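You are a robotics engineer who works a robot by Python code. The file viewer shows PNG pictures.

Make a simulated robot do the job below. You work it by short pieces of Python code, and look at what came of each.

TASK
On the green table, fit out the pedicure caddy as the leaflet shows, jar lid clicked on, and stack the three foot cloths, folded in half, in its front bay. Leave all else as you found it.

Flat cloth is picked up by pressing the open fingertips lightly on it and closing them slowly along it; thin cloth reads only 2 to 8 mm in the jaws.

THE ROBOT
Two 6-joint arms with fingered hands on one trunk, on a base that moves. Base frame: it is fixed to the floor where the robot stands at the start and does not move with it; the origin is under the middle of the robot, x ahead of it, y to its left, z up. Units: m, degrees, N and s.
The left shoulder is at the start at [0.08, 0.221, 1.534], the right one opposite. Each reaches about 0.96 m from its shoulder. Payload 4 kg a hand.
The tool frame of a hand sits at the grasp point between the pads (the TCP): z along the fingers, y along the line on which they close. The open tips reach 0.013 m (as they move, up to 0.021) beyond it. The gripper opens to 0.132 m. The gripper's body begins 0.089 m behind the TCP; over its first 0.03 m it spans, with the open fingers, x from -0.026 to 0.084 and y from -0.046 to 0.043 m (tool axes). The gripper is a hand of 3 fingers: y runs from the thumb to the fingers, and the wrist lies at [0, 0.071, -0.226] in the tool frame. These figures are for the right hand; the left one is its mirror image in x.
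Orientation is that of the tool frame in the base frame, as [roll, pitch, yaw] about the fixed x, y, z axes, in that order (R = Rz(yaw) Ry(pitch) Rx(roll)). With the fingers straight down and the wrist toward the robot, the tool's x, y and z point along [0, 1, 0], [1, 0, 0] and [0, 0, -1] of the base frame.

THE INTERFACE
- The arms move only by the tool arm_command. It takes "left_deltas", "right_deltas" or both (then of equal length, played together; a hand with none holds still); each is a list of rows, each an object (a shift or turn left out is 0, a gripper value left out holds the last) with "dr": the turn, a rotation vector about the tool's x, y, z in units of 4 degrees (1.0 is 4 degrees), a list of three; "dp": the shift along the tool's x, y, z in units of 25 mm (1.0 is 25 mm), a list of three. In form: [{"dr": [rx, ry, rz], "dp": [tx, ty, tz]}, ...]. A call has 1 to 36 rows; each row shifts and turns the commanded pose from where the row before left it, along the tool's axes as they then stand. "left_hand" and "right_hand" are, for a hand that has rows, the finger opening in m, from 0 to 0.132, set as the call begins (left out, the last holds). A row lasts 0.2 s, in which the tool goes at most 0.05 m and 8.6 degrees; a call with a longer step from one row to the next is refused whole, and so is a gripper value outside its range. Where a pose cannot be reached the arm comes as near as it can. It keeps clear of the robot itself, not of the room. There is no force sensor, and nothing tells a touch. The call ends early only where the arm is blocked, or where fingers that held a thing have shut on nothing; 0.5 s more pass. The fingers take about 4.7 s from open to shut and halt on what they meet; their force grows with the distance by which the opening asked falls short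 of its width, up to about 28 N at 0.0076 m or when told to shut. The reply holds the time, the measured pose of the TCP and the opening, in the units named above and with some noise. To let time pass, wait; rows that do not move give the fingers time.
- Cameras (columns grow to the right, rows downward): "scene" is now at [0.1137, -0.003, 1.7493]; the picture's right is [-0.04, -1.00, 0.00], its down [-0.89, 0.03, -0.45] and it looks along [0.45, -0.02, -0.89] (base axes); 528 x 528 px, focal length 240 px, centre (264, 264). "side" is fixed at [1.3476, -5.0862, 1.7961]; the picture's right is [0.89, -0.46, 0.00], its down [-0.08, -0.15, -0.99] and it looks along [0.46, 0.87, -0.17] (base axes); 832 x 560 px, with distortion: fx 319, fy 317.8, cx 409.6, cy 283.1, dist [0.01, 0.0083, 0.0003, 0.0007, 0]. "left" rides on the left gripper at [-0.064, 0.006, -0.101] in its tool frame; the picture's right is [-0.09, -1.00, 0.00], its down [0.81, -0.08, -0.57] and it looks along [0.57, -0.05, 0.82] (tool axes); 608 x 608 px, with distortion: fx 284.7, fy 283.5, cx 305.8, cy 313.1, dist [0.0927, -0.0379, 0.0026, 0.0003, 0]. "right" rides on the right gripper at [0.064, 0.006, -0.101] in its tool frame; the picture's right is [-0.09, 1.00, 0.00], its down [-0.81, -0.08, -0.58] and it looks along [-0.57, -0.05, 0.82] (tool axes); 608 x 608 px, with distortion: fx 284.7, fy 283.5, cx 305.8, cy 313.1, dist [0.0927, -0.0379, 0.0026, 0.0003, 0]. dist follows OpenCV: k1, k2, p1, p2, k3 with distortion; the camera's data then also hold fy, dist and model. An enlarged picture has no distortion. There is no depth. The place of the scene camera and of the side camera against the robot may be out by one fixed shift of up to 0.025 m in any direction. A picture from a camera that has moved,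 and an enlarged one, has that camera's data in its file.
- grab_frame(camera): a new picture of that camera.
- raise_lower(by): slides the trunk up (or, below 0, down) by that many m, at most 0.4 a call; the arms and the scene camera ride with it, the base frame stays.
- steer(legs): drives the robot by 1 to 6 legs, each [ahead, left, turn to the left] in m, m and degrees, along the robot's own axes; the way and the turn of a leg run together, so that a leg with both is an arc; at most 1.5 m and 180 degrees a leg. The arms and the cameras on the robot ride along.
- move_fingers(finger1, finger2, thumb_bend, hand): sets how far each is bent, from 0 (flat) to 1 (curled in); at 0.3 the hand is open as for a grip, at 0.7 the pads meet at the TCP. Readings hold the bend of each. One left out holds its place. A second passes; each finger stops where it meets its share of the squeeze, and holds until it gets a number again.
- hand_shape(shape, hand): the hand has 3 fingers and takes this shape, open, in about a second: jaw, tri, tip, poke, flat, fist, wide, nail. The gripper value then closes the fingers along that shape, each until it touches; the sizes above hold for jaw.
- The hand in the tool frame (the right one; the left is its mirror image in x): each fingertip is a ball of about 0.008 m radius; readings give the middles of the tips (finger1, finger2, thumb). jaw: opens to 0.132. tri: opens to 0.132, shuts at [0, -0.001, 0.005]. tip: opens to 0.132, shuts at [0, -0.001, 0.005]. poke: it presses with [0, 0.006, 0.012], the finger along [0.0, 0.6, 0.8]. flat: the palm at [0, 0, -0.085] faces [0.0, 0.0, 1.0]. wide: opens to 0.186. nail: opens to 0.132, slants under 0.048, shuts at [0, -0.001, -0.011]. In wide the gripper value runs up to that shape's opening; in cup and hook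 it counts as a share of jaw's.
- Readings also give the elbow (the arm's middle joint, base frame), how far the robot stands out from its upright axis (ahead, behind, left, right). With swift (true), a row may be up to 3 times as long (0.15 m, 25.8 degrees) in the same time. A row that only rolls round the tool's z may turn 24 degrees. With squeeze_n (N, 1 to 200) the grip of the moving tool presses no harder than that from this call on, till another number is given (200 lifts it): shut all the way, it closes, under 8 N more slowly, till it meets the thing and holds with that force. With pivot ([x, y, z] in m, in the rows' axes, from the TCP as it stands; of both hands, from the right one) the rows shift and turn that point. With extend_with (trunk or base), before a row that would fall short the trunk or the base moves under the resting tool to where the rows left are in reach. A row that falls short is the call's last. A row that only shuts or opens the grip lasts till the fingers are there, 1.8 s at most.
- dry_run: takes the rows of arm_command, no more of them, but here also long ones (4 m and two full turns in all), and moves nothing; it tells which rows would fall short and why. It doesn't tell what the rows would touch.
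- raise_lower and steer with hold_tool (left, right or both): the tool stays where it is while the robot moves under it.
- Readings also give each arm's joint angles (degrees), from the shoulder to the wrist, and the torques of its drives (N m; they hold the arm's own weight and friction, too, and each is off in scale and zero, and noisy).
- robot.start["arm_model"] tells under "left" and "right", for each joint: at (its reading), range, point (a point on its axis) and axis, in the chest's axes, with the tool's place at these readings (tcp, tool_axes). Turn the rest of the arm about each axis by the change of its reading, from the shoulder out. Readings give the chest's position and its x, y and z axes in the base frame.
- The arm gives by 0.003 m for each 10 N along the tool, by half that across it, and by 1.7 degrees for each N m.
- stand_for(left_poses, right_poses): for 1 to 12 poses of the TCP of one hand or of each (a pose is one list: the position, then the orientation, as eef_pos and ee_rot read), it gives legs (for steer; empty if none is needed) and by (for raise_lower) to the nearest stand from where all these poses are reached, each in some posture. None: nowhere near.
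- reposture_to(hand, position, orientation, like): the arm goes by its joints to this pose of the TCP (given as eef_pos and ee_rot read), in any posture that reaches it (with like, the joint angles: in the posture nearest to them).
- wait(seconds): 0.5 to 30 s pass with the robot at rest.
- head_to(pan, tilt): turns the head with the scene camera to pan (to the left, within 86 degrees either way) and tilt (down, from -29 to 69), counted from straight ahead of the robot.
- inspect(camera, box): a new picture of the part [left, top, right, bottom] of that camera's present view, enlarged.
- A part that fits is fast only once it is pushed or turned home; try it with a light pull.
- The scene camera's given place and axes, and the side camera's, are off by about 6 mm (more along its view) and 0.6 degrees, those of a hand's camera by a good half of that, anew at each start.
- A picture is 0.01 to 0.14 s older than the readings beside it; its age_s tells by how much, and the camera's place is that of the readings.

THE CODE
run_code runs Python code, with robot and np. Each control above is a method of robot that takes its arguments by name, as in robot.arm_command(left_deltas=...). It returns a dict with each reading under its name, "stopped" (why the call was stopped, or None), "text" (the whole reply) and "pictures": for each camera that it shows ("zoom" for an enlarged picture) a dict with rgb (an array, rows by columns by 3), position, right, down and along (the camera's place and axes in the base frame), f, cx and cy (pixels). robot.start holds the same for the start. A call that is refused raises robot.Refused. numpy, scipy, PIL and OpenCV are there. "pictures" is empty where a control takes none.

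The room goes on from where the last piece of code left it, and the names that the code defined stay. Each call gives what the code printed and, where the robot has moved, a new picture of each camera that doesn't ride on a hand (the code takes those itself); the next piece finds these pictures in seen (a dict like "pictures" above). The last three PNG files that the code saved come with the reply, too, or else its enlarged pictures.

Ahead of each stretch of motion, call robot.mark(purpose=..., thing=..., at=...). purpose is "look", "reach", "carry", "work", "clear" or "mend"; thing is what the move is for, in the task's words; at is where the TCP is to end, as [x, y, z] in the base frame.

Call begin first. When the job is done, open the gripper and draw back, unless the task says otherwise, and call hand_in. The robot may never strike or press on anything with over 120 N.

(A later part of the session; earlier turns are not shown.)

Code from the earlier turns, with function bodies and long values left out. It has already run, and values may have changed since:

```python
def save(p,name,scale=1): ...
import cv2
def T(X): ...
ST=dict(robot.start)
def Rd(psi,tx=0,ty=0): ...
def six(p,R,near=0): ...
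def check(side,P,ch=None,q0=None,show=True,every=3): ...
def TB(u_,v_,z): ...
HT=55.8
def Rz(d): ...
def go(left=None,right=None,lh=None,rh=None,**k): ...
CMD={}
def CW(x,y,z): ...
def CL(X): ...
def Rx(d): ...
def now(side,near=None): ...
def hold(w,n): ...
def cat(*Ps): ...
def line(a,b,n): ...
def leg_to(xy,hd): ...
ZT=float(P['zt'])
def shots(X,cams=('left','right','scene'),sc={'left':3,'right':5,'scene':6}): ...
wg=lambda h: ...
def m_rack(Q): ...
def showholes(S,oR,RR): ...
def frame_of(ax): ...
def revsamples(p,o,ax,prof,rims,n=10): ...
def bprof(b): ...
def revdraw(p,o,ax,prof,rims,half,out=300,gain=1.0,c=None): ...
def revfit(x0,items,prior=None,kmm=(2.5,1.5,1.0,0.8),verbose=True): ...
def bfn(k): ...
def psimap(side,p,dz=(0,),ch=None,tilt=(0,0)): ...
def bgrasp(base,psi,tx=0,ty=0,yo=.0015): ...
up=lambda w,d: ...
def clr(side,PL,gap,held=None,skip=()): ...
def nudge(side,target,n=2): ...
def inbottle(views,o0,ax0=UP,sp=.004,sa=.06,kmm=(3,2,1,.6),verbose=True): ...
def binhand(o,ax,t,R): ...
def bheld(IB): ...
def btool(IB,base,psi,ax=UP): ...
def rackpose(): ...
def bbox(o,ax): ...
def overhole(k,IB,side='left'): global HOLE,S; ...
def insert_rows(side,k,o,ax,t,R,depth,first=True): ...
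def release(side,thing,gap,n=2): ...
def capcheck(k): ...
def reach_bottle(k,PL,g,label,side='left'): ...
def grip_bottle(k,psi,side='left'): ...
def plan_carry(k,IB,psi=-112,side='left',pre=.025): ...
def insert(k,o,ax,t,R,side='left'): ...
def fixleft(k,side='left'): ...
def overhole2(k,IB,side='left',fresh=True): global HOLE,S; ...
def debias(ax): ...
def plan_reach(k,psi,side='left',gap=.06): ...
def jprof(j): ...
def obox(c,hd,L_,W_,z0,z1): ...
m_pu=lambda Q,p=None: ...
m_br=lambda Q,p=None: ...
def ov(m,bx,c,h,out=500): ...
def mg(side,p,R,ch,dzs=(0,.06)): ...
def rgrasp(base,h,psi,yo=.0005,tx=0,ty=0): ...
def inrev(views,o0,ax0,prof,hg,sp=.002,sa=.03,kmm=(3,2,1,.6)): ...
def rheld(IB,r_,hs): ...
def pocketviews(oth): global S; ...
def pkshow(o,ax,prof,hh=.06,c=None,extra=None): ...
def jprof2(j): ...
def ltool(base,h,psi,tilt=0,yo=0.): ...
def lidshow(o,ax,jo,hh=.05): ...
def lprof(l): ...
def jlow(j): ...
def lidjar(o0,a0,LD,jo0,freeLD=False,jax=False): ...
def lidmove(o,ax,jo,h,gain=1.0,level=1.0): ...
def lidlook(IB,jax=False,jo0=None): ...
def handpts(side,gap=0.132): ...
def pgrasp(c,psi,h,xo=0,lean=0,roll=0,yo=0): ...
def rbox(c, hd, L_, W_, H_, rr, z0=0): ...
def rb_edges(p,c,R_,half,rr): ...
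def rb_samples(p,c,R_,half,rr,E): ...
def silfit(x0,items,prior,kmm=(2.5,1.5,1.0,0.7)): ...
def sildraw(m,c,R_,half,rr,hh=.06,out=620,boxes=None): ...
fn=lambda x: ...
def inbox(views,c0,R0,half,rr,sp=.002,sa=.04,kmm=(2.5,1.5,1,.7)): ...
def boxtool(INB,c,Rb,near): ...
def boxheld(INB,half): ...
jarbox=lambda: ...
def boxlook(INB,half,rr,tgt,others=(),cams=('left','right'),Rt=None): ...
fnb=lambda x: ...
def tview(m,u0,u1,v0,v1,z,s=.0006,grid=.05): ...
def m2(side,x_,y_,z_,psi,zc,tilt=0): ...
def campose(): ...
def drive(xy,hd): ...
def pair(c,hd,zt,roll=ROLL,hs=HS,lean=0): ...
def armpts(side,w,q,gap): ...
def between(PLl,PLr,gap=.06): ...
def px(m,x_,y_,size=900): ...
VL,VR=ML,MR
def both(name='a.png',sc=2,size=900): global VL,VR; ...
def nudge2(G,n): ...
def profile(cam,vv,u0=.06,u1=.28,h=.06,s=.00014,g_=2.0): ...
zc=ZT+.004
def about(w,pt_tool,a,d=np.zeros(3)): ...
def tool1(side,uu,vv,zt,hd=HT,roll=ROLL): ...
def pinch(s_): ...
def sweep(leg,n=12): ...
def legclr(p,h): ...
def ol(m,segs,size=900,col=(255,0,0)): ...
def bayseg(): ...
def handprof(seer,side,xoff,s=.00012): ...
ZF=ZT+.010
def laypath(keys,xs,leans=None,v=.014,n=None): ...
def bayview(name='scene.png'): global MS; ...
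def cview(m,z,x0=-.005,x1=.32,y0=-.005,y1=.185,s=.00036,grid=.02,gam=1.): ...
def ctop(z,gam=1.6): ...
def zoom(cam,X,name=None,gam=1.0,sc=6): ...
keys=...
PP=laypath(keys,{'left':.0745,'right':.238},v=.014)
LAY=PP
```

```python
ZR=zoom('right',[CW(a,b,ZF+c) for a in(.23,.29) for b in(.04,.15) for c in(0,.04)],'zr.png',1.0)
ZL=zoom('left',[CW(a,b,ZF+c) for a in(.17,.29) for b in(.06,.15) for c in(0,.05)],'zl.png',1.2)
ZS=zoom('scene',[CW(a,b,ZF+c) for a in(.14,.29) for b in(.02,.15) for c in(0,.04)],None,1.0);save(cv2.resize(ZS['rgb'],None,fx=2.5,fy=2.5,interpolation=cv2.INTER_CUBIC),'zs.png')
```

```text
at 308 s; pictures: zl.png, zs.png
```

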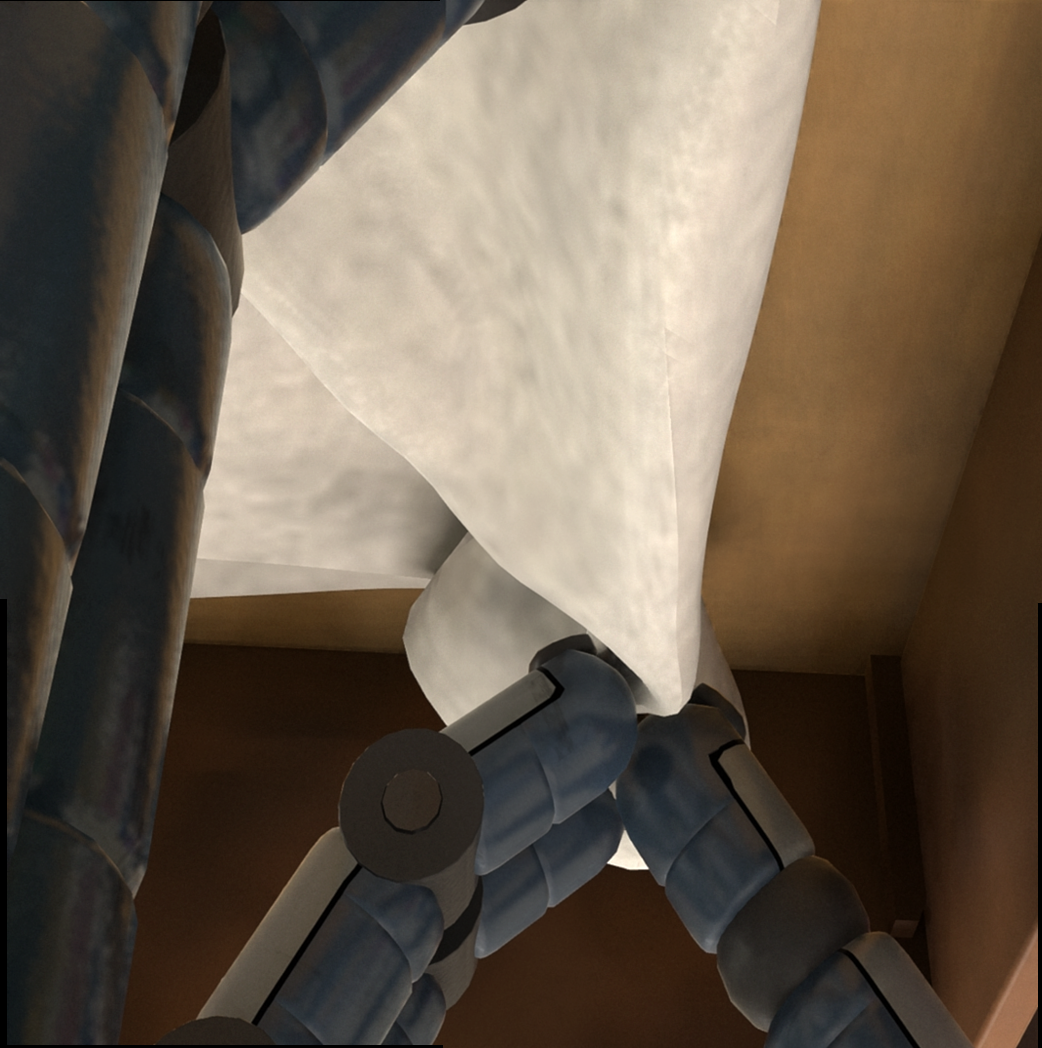

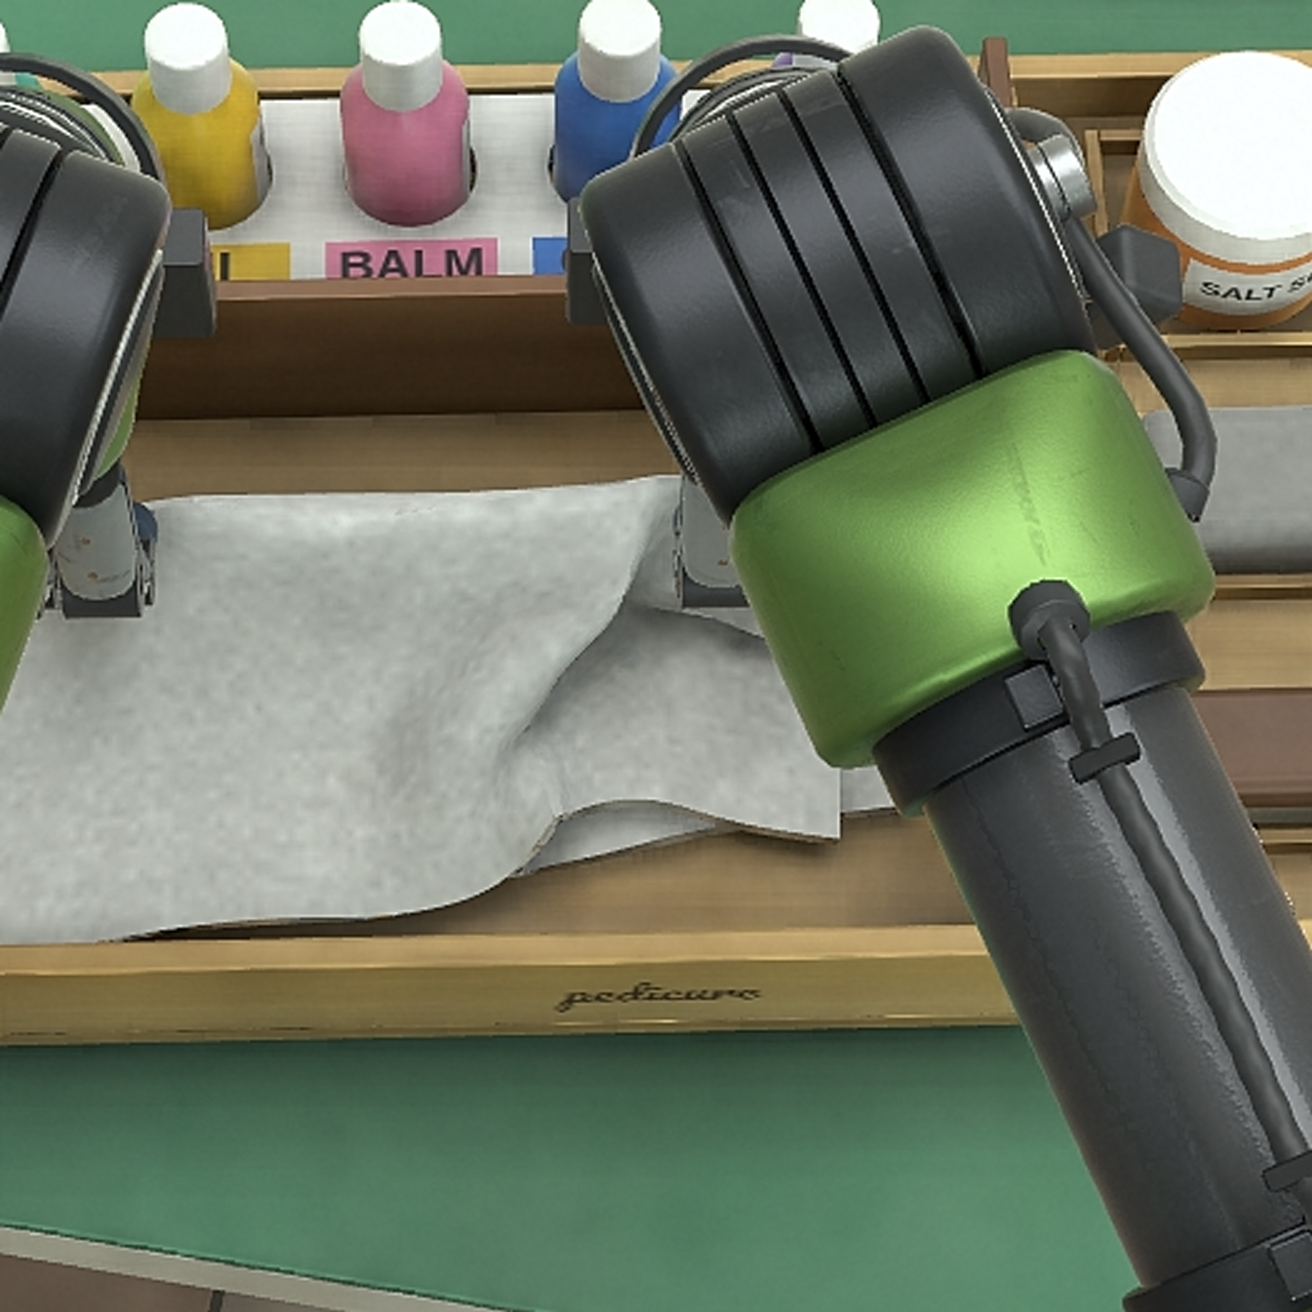

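```python
print(ZR['rgb'].shape);k=min(1,1700/ZR['rgb'].shape[1]);save(cv2.resize((255*(ZR['rgb']/255.)**.8).astype(np.uint8),None,fx=k,fy=k,interpolation=cv2.INTER_AREA),'zr2.png');print(k)
```

```text
(1238, 2128, 3)
0.7988721804511278
at 308 s; pictures: zr2.png
```

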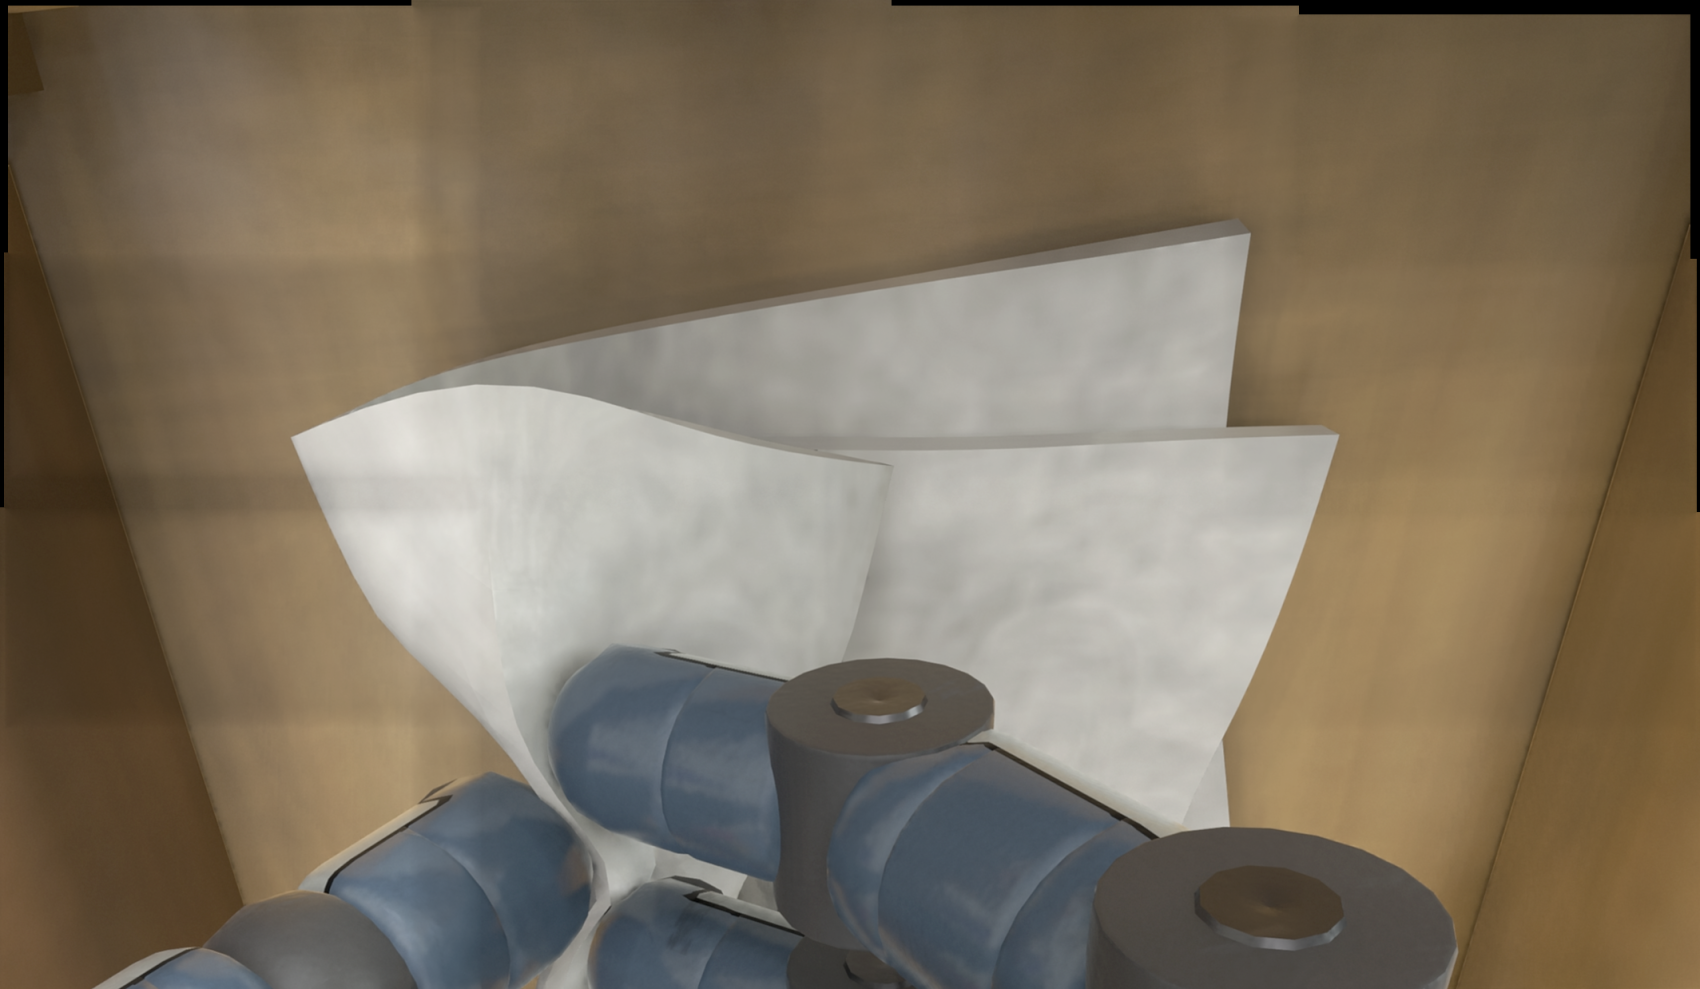

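```python
PP={}
for s_,y_,h_ in(('left',.125,.032),('right',.121,.032)):
    p0=CL(pinch(s_));d=CW(p0[0],y_,ZF+h_)-pinch(s_);PP[s_]=line(CMD[s_],CMD[s_]+np.r_[d,0,0,0],3)
r=go(**PP)
robot.mark(purpose='clear',thing='white foot cloth',at=[float(x) for x in up(CMD['right'],.03)[:3]])
PP={s_:cat(hold(CMD[s_],4),line(CMD[s_],up(CMD[s_],.03),3)) for s_ in('left','right')}
r=go(**PP,lh=.030,rh=.030)
both('cur.png');bayview();ctop(ZF+.010)
```

```text
t 309.4 stopped None
left at [   0.5229    0.0609    0.8672 -111.9       0.0928   -0.0373] err [-1.6 -0.5  1.1 -0.  -0.  -0. ] gap 0.0054 q [-18.7, 1.4, 0.0, 98.3, -13.7, -61.7, -158.8]
right at [  0.6742  -0.0037   0.8678 248.1      0.0928  -0.0373] err [ 0.1 -0.2  3.  -0.3  0.3 -0. ] gap 0.0066 q [-22.5, 2.4, 0.0, 97.3, -16.1, -62.6, -155.0]
t 311.9 stopped None
left at [   0.5223    0.0609    0.8963 -111.8002    0.2228    0.0186] err [-2.2 -0.5  0.2  0.1  0.1  0. ] gap 0.0303 q [-18.7, 1.8, 0.0, 102.7, -13.3, -66.4, -159.9]
right at [  0.6747  -0.004    0.8968 248.0001   0.0553  -0.1302] err [ 0.6 -0.5  2.  -0.4  0.3 -0.1] gap 0.03 q [-22.5, 2.8, 0.0, 101.7, -15.6, -67.3, -156.4]
at 312 s; pictures: scene, side, cur.png, scene.png, top.png
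```

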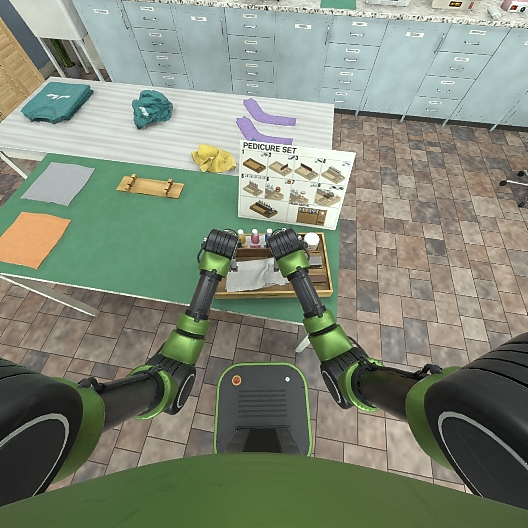

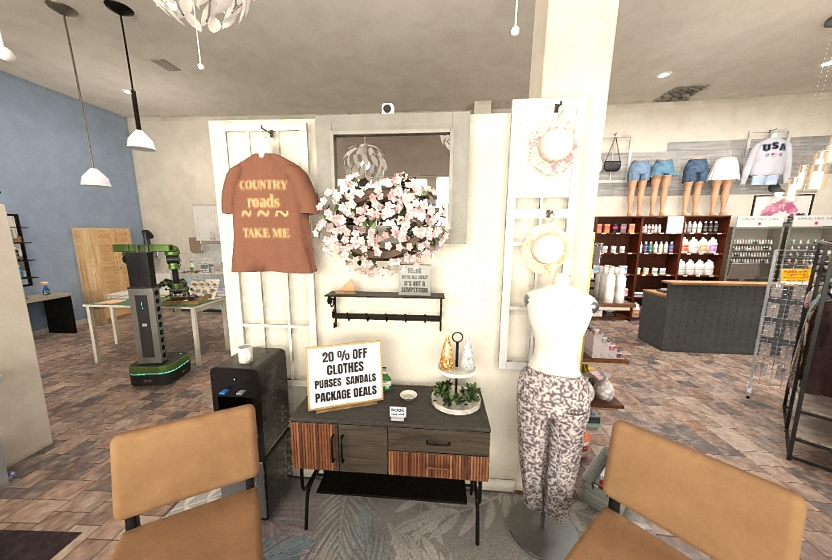

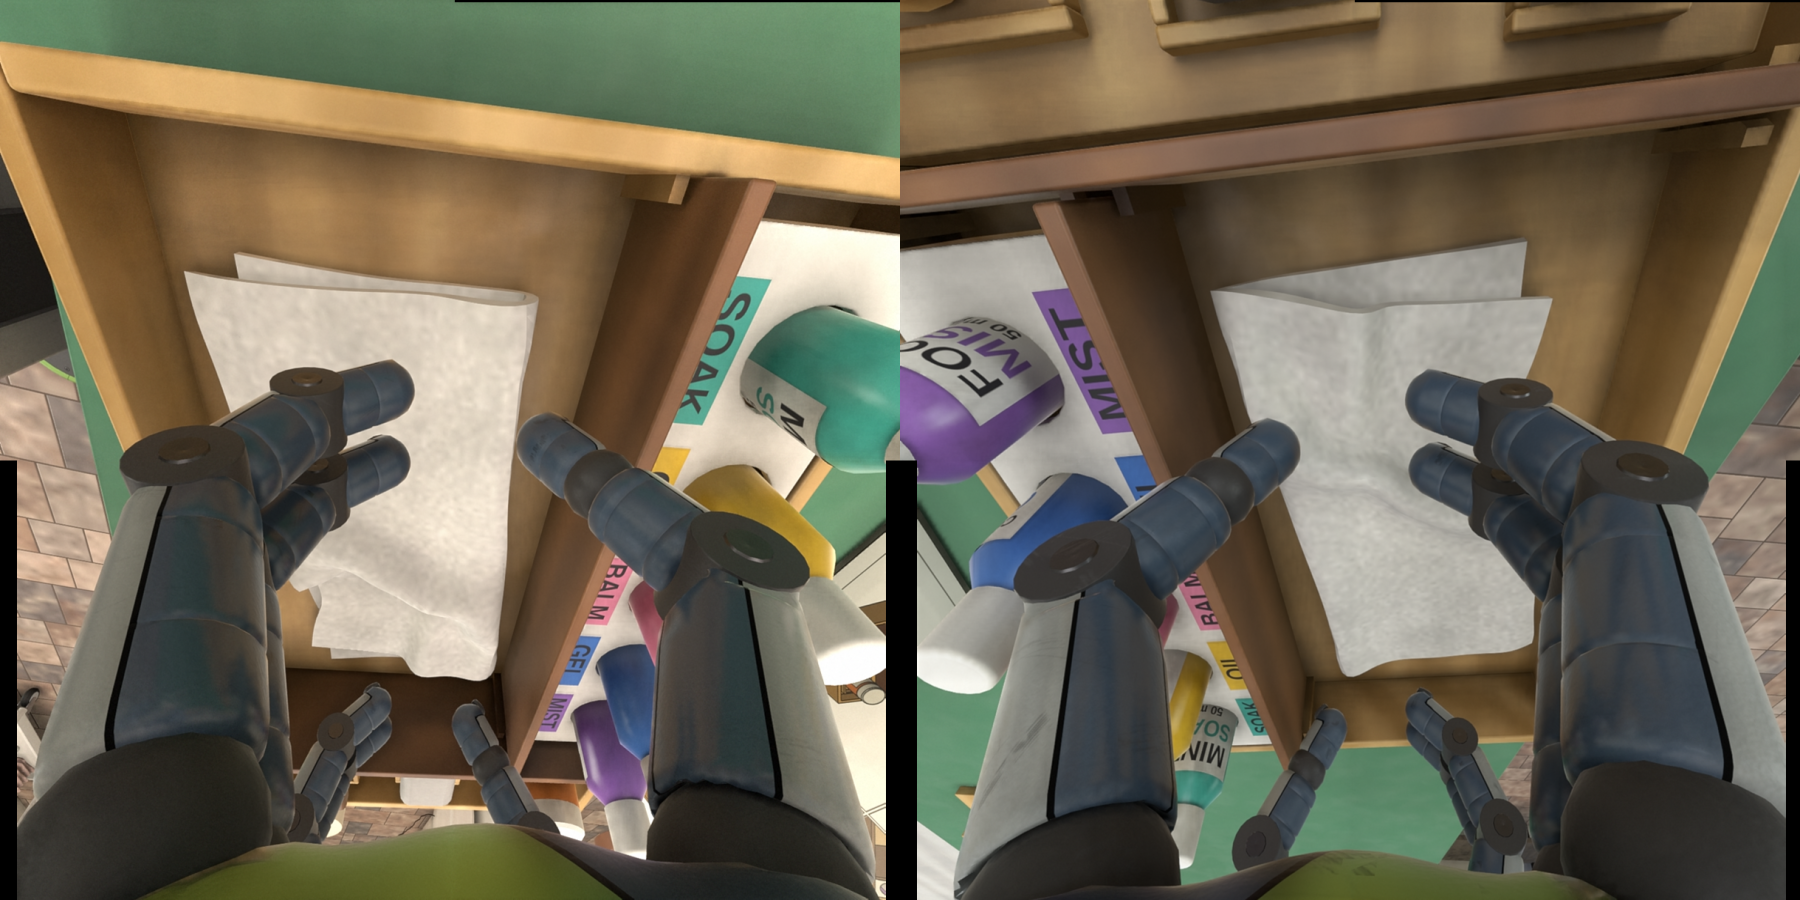

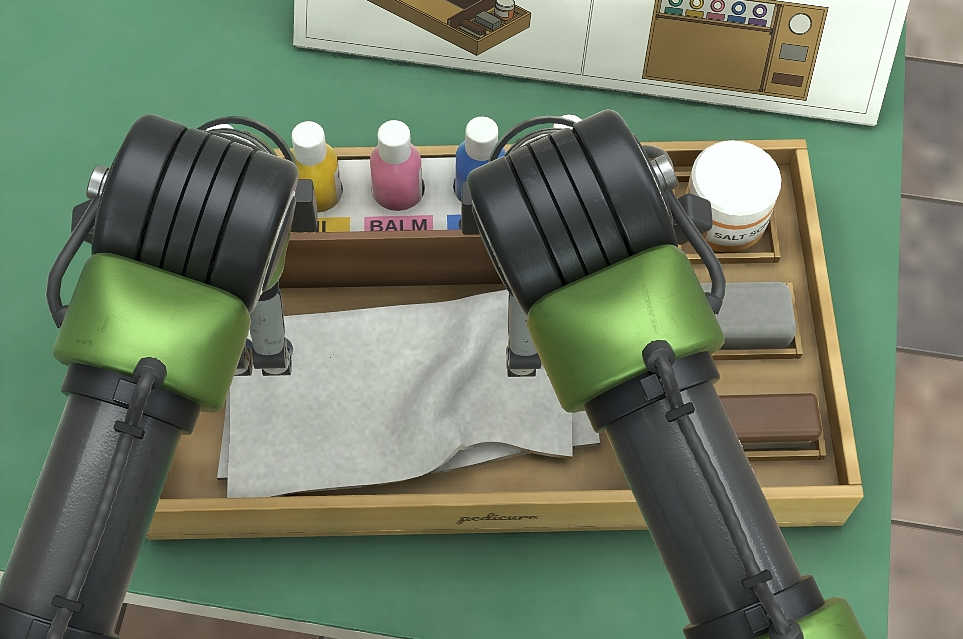

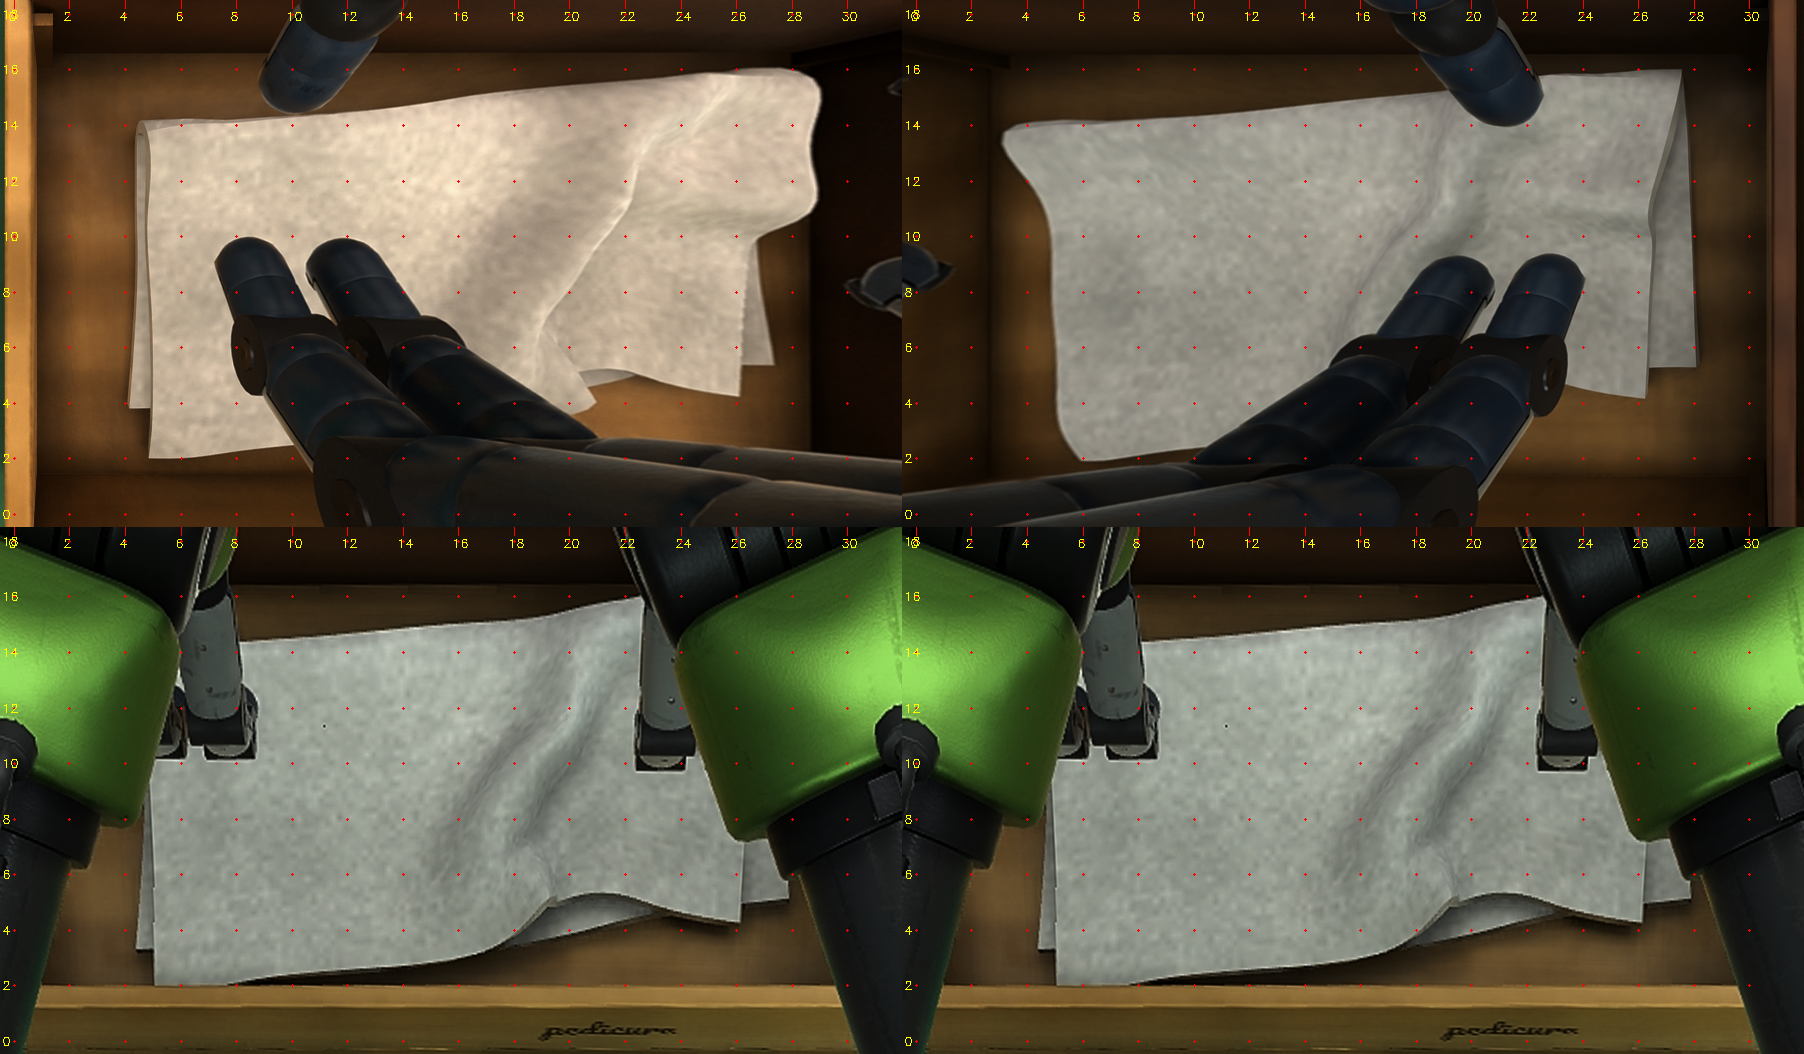

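```python
HS=.094
def ready(ahead,z,hs=None):
    x0,y0,hh=ST['robot x, y, heading'];c=np.array([x0,y0,0])+Rz(hh)@[ahead,.004,0]
    G_=pair(c,hh,z,hs=hs or HS)
    for s_ in G_:G_[s_][3]=CMD[s_][3]+(G_[s_][3]-CMD[s_][3]+180)%360-180
    return G_
G_=ready(.498,ZT+.125)
PP=nudge2(G_,4)
for s_ in PP:check(s_,PP[s_],show=False);clr(s_,PP[s_],.03,skip=('caddy','table'))
tb=TB(-.34,1.284,0);leg=leg_to(tb[:2],HT);print(leg)
for p,h in sweep(leg):
    X=[np.r_[p,0]+Rz(h)@np.r_[.498,d,0] for d in(HS,-HS)]
    print(T(np.r_[p,0]).round(3),round(h,1),'leg',round(legclr(p,h),3),'hands in caddy',CL(X[0])[:2].round(3),CL(X[1])[:2].round(3))
```

```text
left rows 4 worst margin(deg,row,joint) (np.float64(9.8), 4, 5) err 0.0000 max dq 3.7 min elbow z 1.07
clear {'hand:long': (0.016, 0), 'hand:rack': (0.032, 0), 'hand:teal': (0.025, 0), 'hand:yel': (0.03, 0)}
right rows 4 worst margin(deg,row,joint) (np.float64(10.1), 4, 5) err 0.0000 max dq 3.8 min elbow z 1.07
clear {'hand:long': (0.02, 0), 'hand:blue': (0.03, 0), 'hand:pur': (0.034, 0)}
[0.08568702445003987, 1.0778336465690748, -12.100000000000023]
[-0.323  0.295] 66.9 leg 0.122 hands in caddy [-0.004  0.102] [0.184 0.099]
[-0.332  0.384] 65.9 leg 0.191 hands in caddy [-0.085  0.113] [0.103 0.106]
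[-0.34   0.474] 64.9 leg 0.267 hands in caddy [-0.165  0.126] [0.023 0.116]
[-0.347  0.564] 63.9 leg 0.347 hands in caddy [-0.245  0.14 ] [-0.058  0.126]
[-0.351  0.654] 62.9 leg 0.428 hands in caddy [-0.326  0.155] [-0.138  0.138]
[-0.354  0.744] 61.9 leg 0.497 hands in caddy [-0.405  0.172] [-0.218  0.152]
[-0.356  0.834] 60.8 leg 0.416 hands in caddy [-0.485  0.19 ] [-0.298  0.167]
[-0.356  0.924] 59.8 leg 0.336 hands in caddy [-0.564  0.21 ] [-0.378  0.183]
[-0.354  1.014] 58.8 leg 0.259 hands in caddy [-0.643  0.231] [-0.457  0.201]
[-0.351  1.104] 57.8 leg 0.186 hands in caddy [-0.721  0.253] [-0.536  0.22 ]
[-0.346  1.194] 56.8 leg 0.122 hands in caddy [-0.799  0.277] [-0.615  0.24 ]
[-0.34   1.284] 55.8 leg 0.075 hands in caddy [-0.877  0.302] [-0.693  0.262]
at 312 s; pictures: none, as the robot has not moved
```

```python
robot.mark(purpose='reach',thing='orange foot cloth',at=[float(x) for x in TB(.158,1.19,ZT+.015)])
r=go(**PP)
r=drive(tb[:2],HT)
both('cur.png')
a=tview(VL,.0,.31,1.13,1.44,zc,.00036);b=tview(VR,.0,.31,1.13,1.44,zc,.00036)
save(np.hstack([a,b]),'top.png')
for s_ in('left','right'):print(s_,T(now(s_)[:3]).round(4),now(s_))
```

```text
t 313.3 stopped None
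left at [   0.5125    0.0384    0.9605 -112.199    -1.0733    0.546 ] err [-2.   0.1  0.7  0.  -0.   0.1] gap 0.0303 q [-19.5, 1.5, 0.0, 114.4, -12.4, -78.9, -162.3]
right at [  0.6869  -0.0326   0.9595 248.001   -0.9824   0.5048] err [ 0.2 -0.6  1.7 -0.3  0.4 -0. ] gap 0.03 q [-20.2, 1.5, 0.0, 114.1, -12.7, -78.7, -161.5]
t 319.3 None leg [  0.086   1.078 -12.1  ] at [-0.5133, 0.1301, 55.9] table [-0.345  1.306]
left [-2.   0.4  0.6  0.1 -0.2  0.2]
right [-0.6 -1.   2.2 -0.2  0.2 -0. ]
left [0.1544 1.4034] [  -0.3127    0.598     0.9604 -124.1288   -1.1291    0.9055]
right [0.1539 1.2155] [ -0.1575   0.492    0.96   236.0594  -1.0058   0.7729]
at 319 s; pictures: scene, side, cur.png, top.png
```

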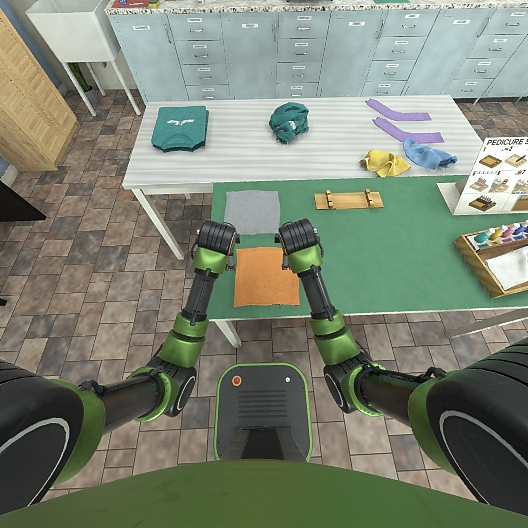

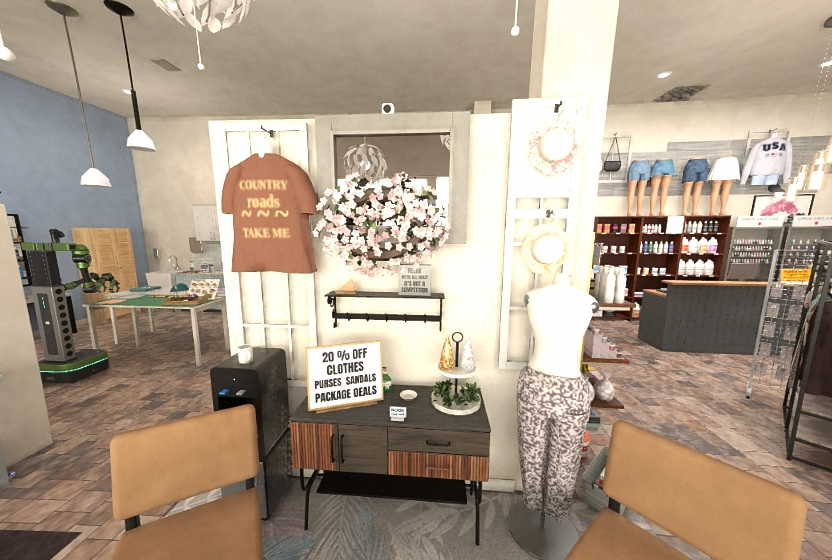

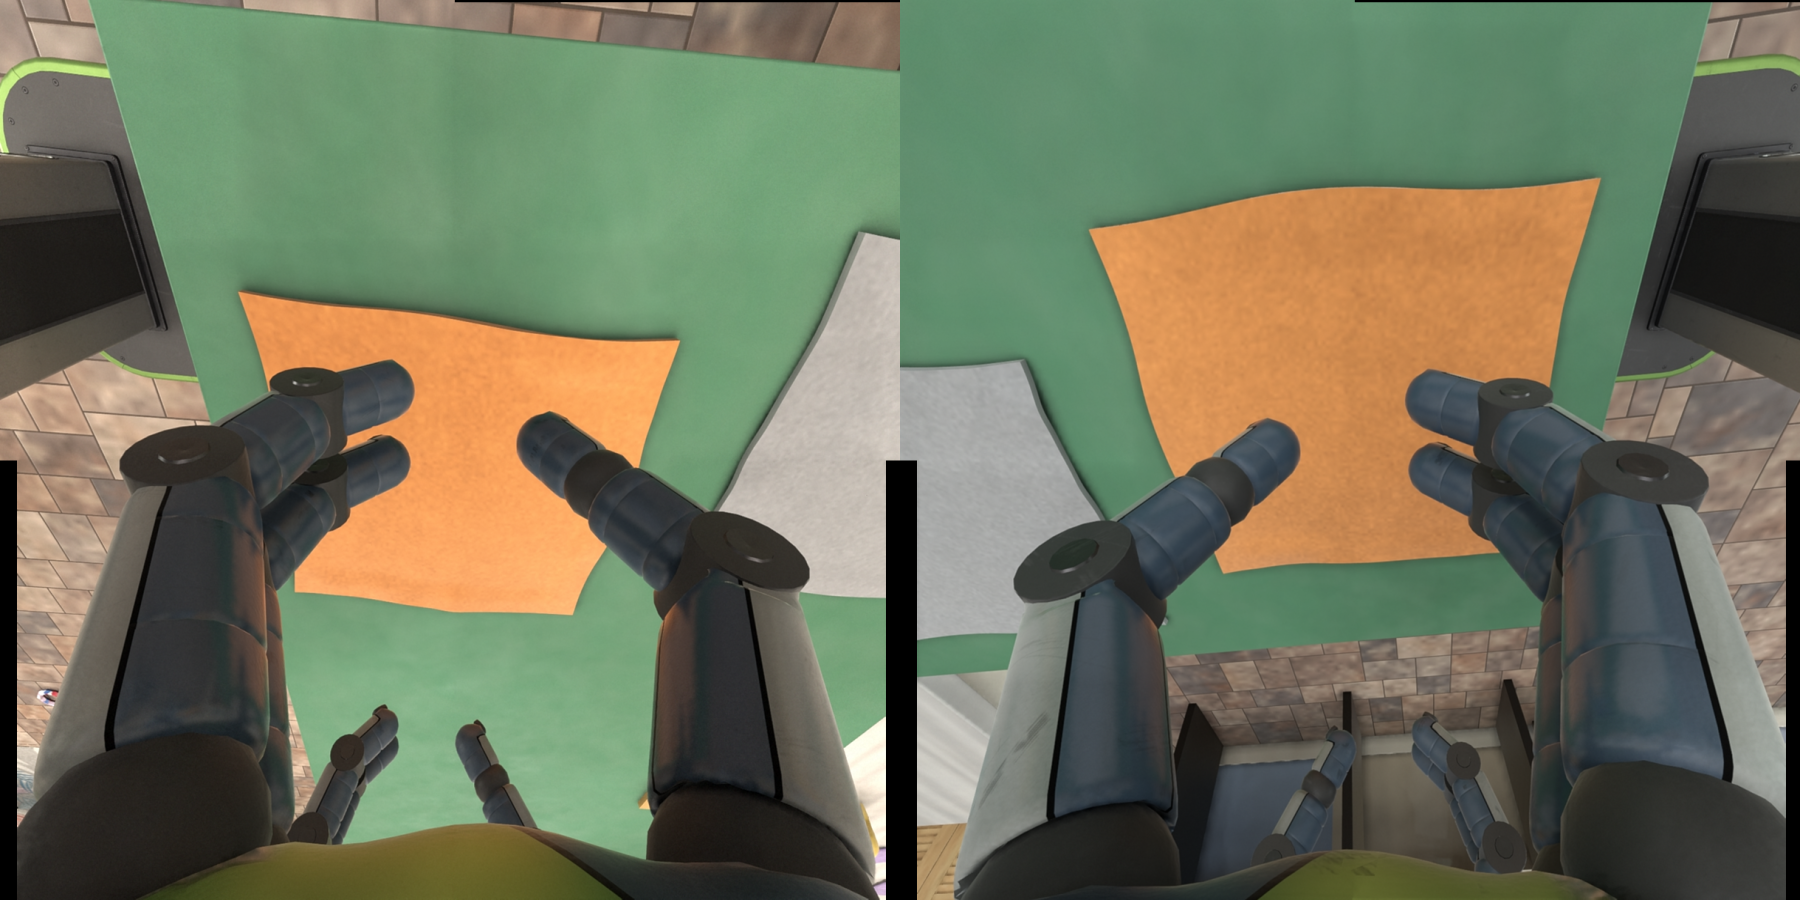

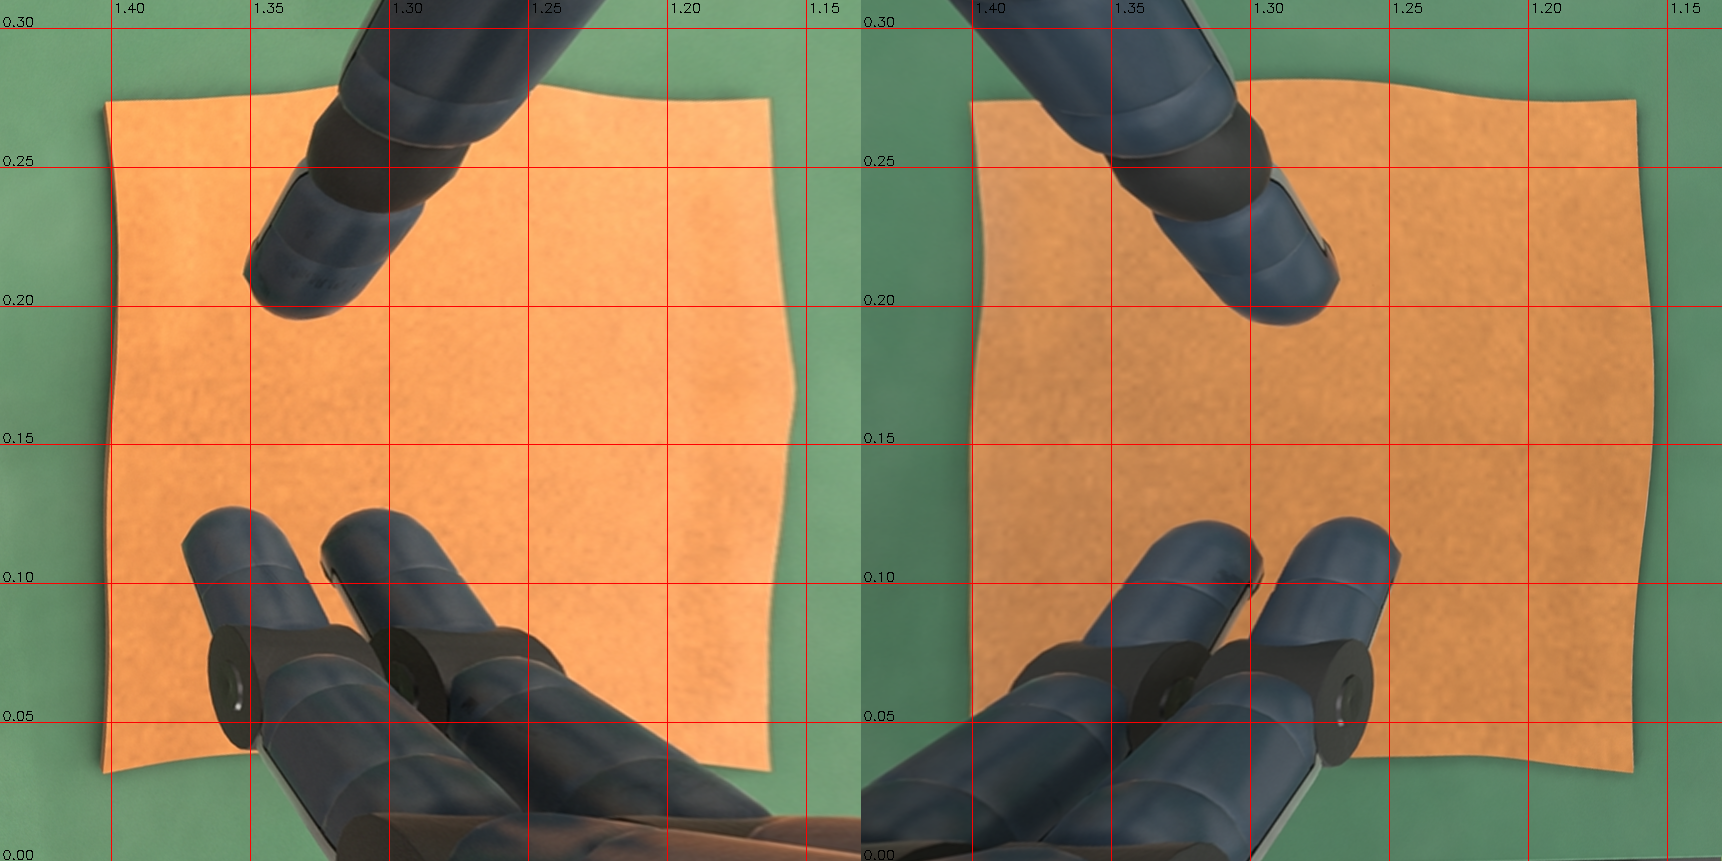

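```python
def level_pose(side,xy,zt,hd):
    tp=np.array(ST[side+'_fingertips']);f_=tp[:2].mean(0);th=tp[2]
    roll=-np.degrees(np.arctan2(f_[2]-th[2],f_[1]-th[1]));roll=float(np.clip(roll,-2.5,-.5))
    R=Rd(hd+180)@Rx(roll);mid_=(f_+th)/2
    w=six(np.r_[xy[:2],zt+.008]-R@mid_,R,CMD[side][3]);return w
Gp={'left':level_pose('left',TB(.1535,1.372,0),ZT+.0015,HT),'right':level_pose('right',TB(.153,1.184,0),ZT+.0015,HT)}
print(ST['left_fingertips'],ST['right_fingertips'],Gp)
PP={}
for s_ in Gp:
    w=CMD[s_];d=Gp[s_]-now(s_);d[3]=(d[3]+180)%360-180;g1=w+d
    PP[s_]=cat(line(w,up(g1,.010),6),line(up(g1,.010),g1,2))
    check(s_,PP[s_],show=False)
r=go(**PP)
for s_ in('left','right'):
    w=now(s_);tp=np.array(ST[s_+'_fingertips'])@Rd(*w[3:]).T+w[:3]
    print(s_,[(T(x).round(4),float(round(x[2]-.008-ZT,4))) for x in tp])
```

```text
[[-0.0121, 0.0228, 0.0047], [0.0117, 0.0234, 0.0045], [0.0, -0.0244, 0.0044]] [[0.0112, 0.0229, 0.0053], [-0.0121, 0.0226, 0.006], [-0.0002, -0.0243, 0.0041]] {'left': array([  -0.2875,    0.5791,    0.8362, -124.2   ,   -0.4135,    0.281 ]), 'right': array([ -0.132 ,   0.4729,   0.8366, 235.8   ,  -1.5606,   1.0606])}
left rows 8 worst margin(deg,row,joint) (np.float64(10.9), 1, 5) err 0.0000 max dq 3.8 min elbow z 1.07
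right rows 8 worst margin(deg,row,joint) (np.float64(9.5), 6, 5) err 0.0000 max dq 3.8 min elbow z 1.07
t 321.2 stopped None
left at [  -0.2892    0.5799    0.8374 -124.0988   -0.4675    0.5581] err [-3.7  1.2  1.8  0.2 -0.2  0.5] gap 0.0303 q [-24.2, -0.3, 0.0, 95.4, -17.7, -59.4, -151.8]
right at [ -0.1324   0.4748   0.8379 236.1013  -1.1893   0.9196] err [-1.   0.9  3.5  0.1  0.6 -0.2] gap 0.03 q [-15.5, -2.7, 0.0, 98.3, -11.2, -58.5, -161.9]
left [(array([0.1296, 1.3851]), 0.0028), (array([0.129 , 1.3613]), 0.003), (array([0.1768, 1.3731]), 0.0025)]
right [(array([0.1301, 1.1734]), 0.0032), (array([0.1303, 1.1967]), 0.0025), (array([0.1773, 1.185 ]), 0.0031)]
at 321 s; pictures: scene, side
```

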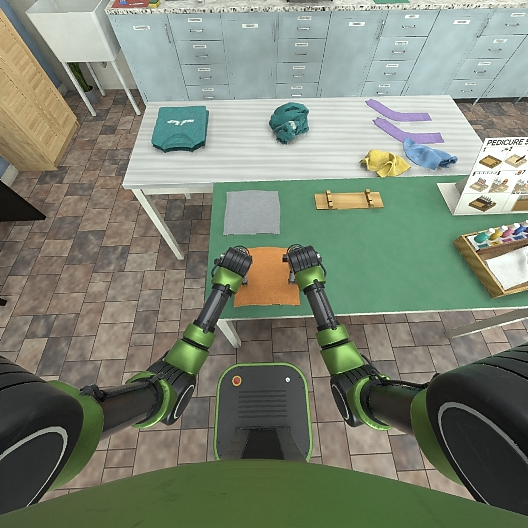

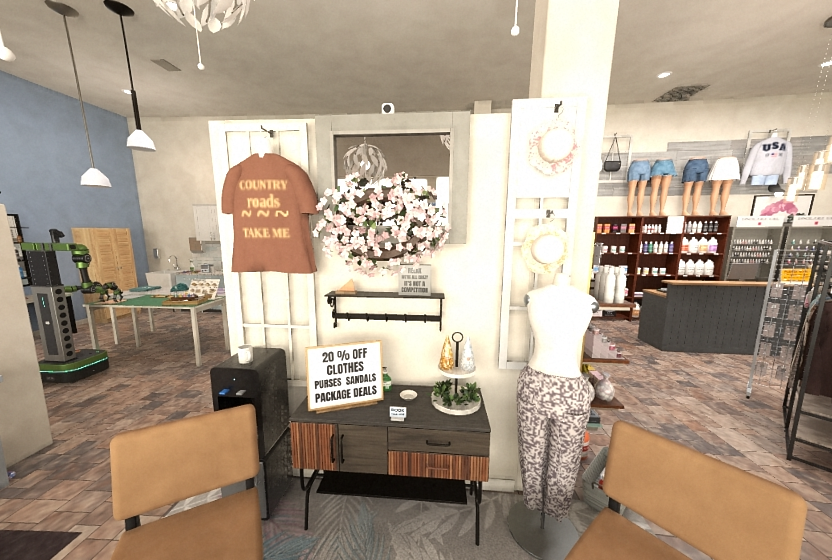

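```python
robot.mark(purpose='work',thing='orange foot cloth',at=[float(x) for x in CMD['right'][:3]])
PP={s_:cat(line(CMD[s_],up(CMD[s_],-.0004),1),hold(up(CMD[s_],-.0004),3)) for s_ in('left','right')}
r=go(**PP,lh=0,rh=0)
print(r['left_fingertips'],r['right_fingertips'])
both('cur.png')
a=tview(VL,.0,.31,1.13,1.44,zc,.00036);b=tview(VR,.0,.31,1.13,1.44,zc,.00036)
save(np.hstack([a,b]),'top.png')
```

```text
t 324.0 stopped None
left at [  -0.2883    0.58      0.8379 -124.1      -0.414     0.2803] err [-2.8  1.3  2.7  0.2 -0.2  0.2] gap 0.0027 q [-24.2, -0.2, 0.0, 95.3, -17.6, -59.3, -151.8]
right at [ -0.133    0.4746   0.8372 236.1014  -1.2723   0.9754] err [-1.6  0.7  3.2  0.1  0.5 -0.1] gap 0.0015 q [-15.5, -2.7, 0.0, 98.1, -11.1, -58.4, -161.9]
[[-0.0122, 0.0119, 0.0028], [0.0119, 0.0082, 0.0067], [0.0005, -0.0047, 0.003]] [[0.0119, 0.0018, 0.0049], [-0.0119, 0.0031, 0.0052], [0.0004, -0.0134, 0.0032]]
at 324 s; pictures: scene, side, cur.png, top.png
```

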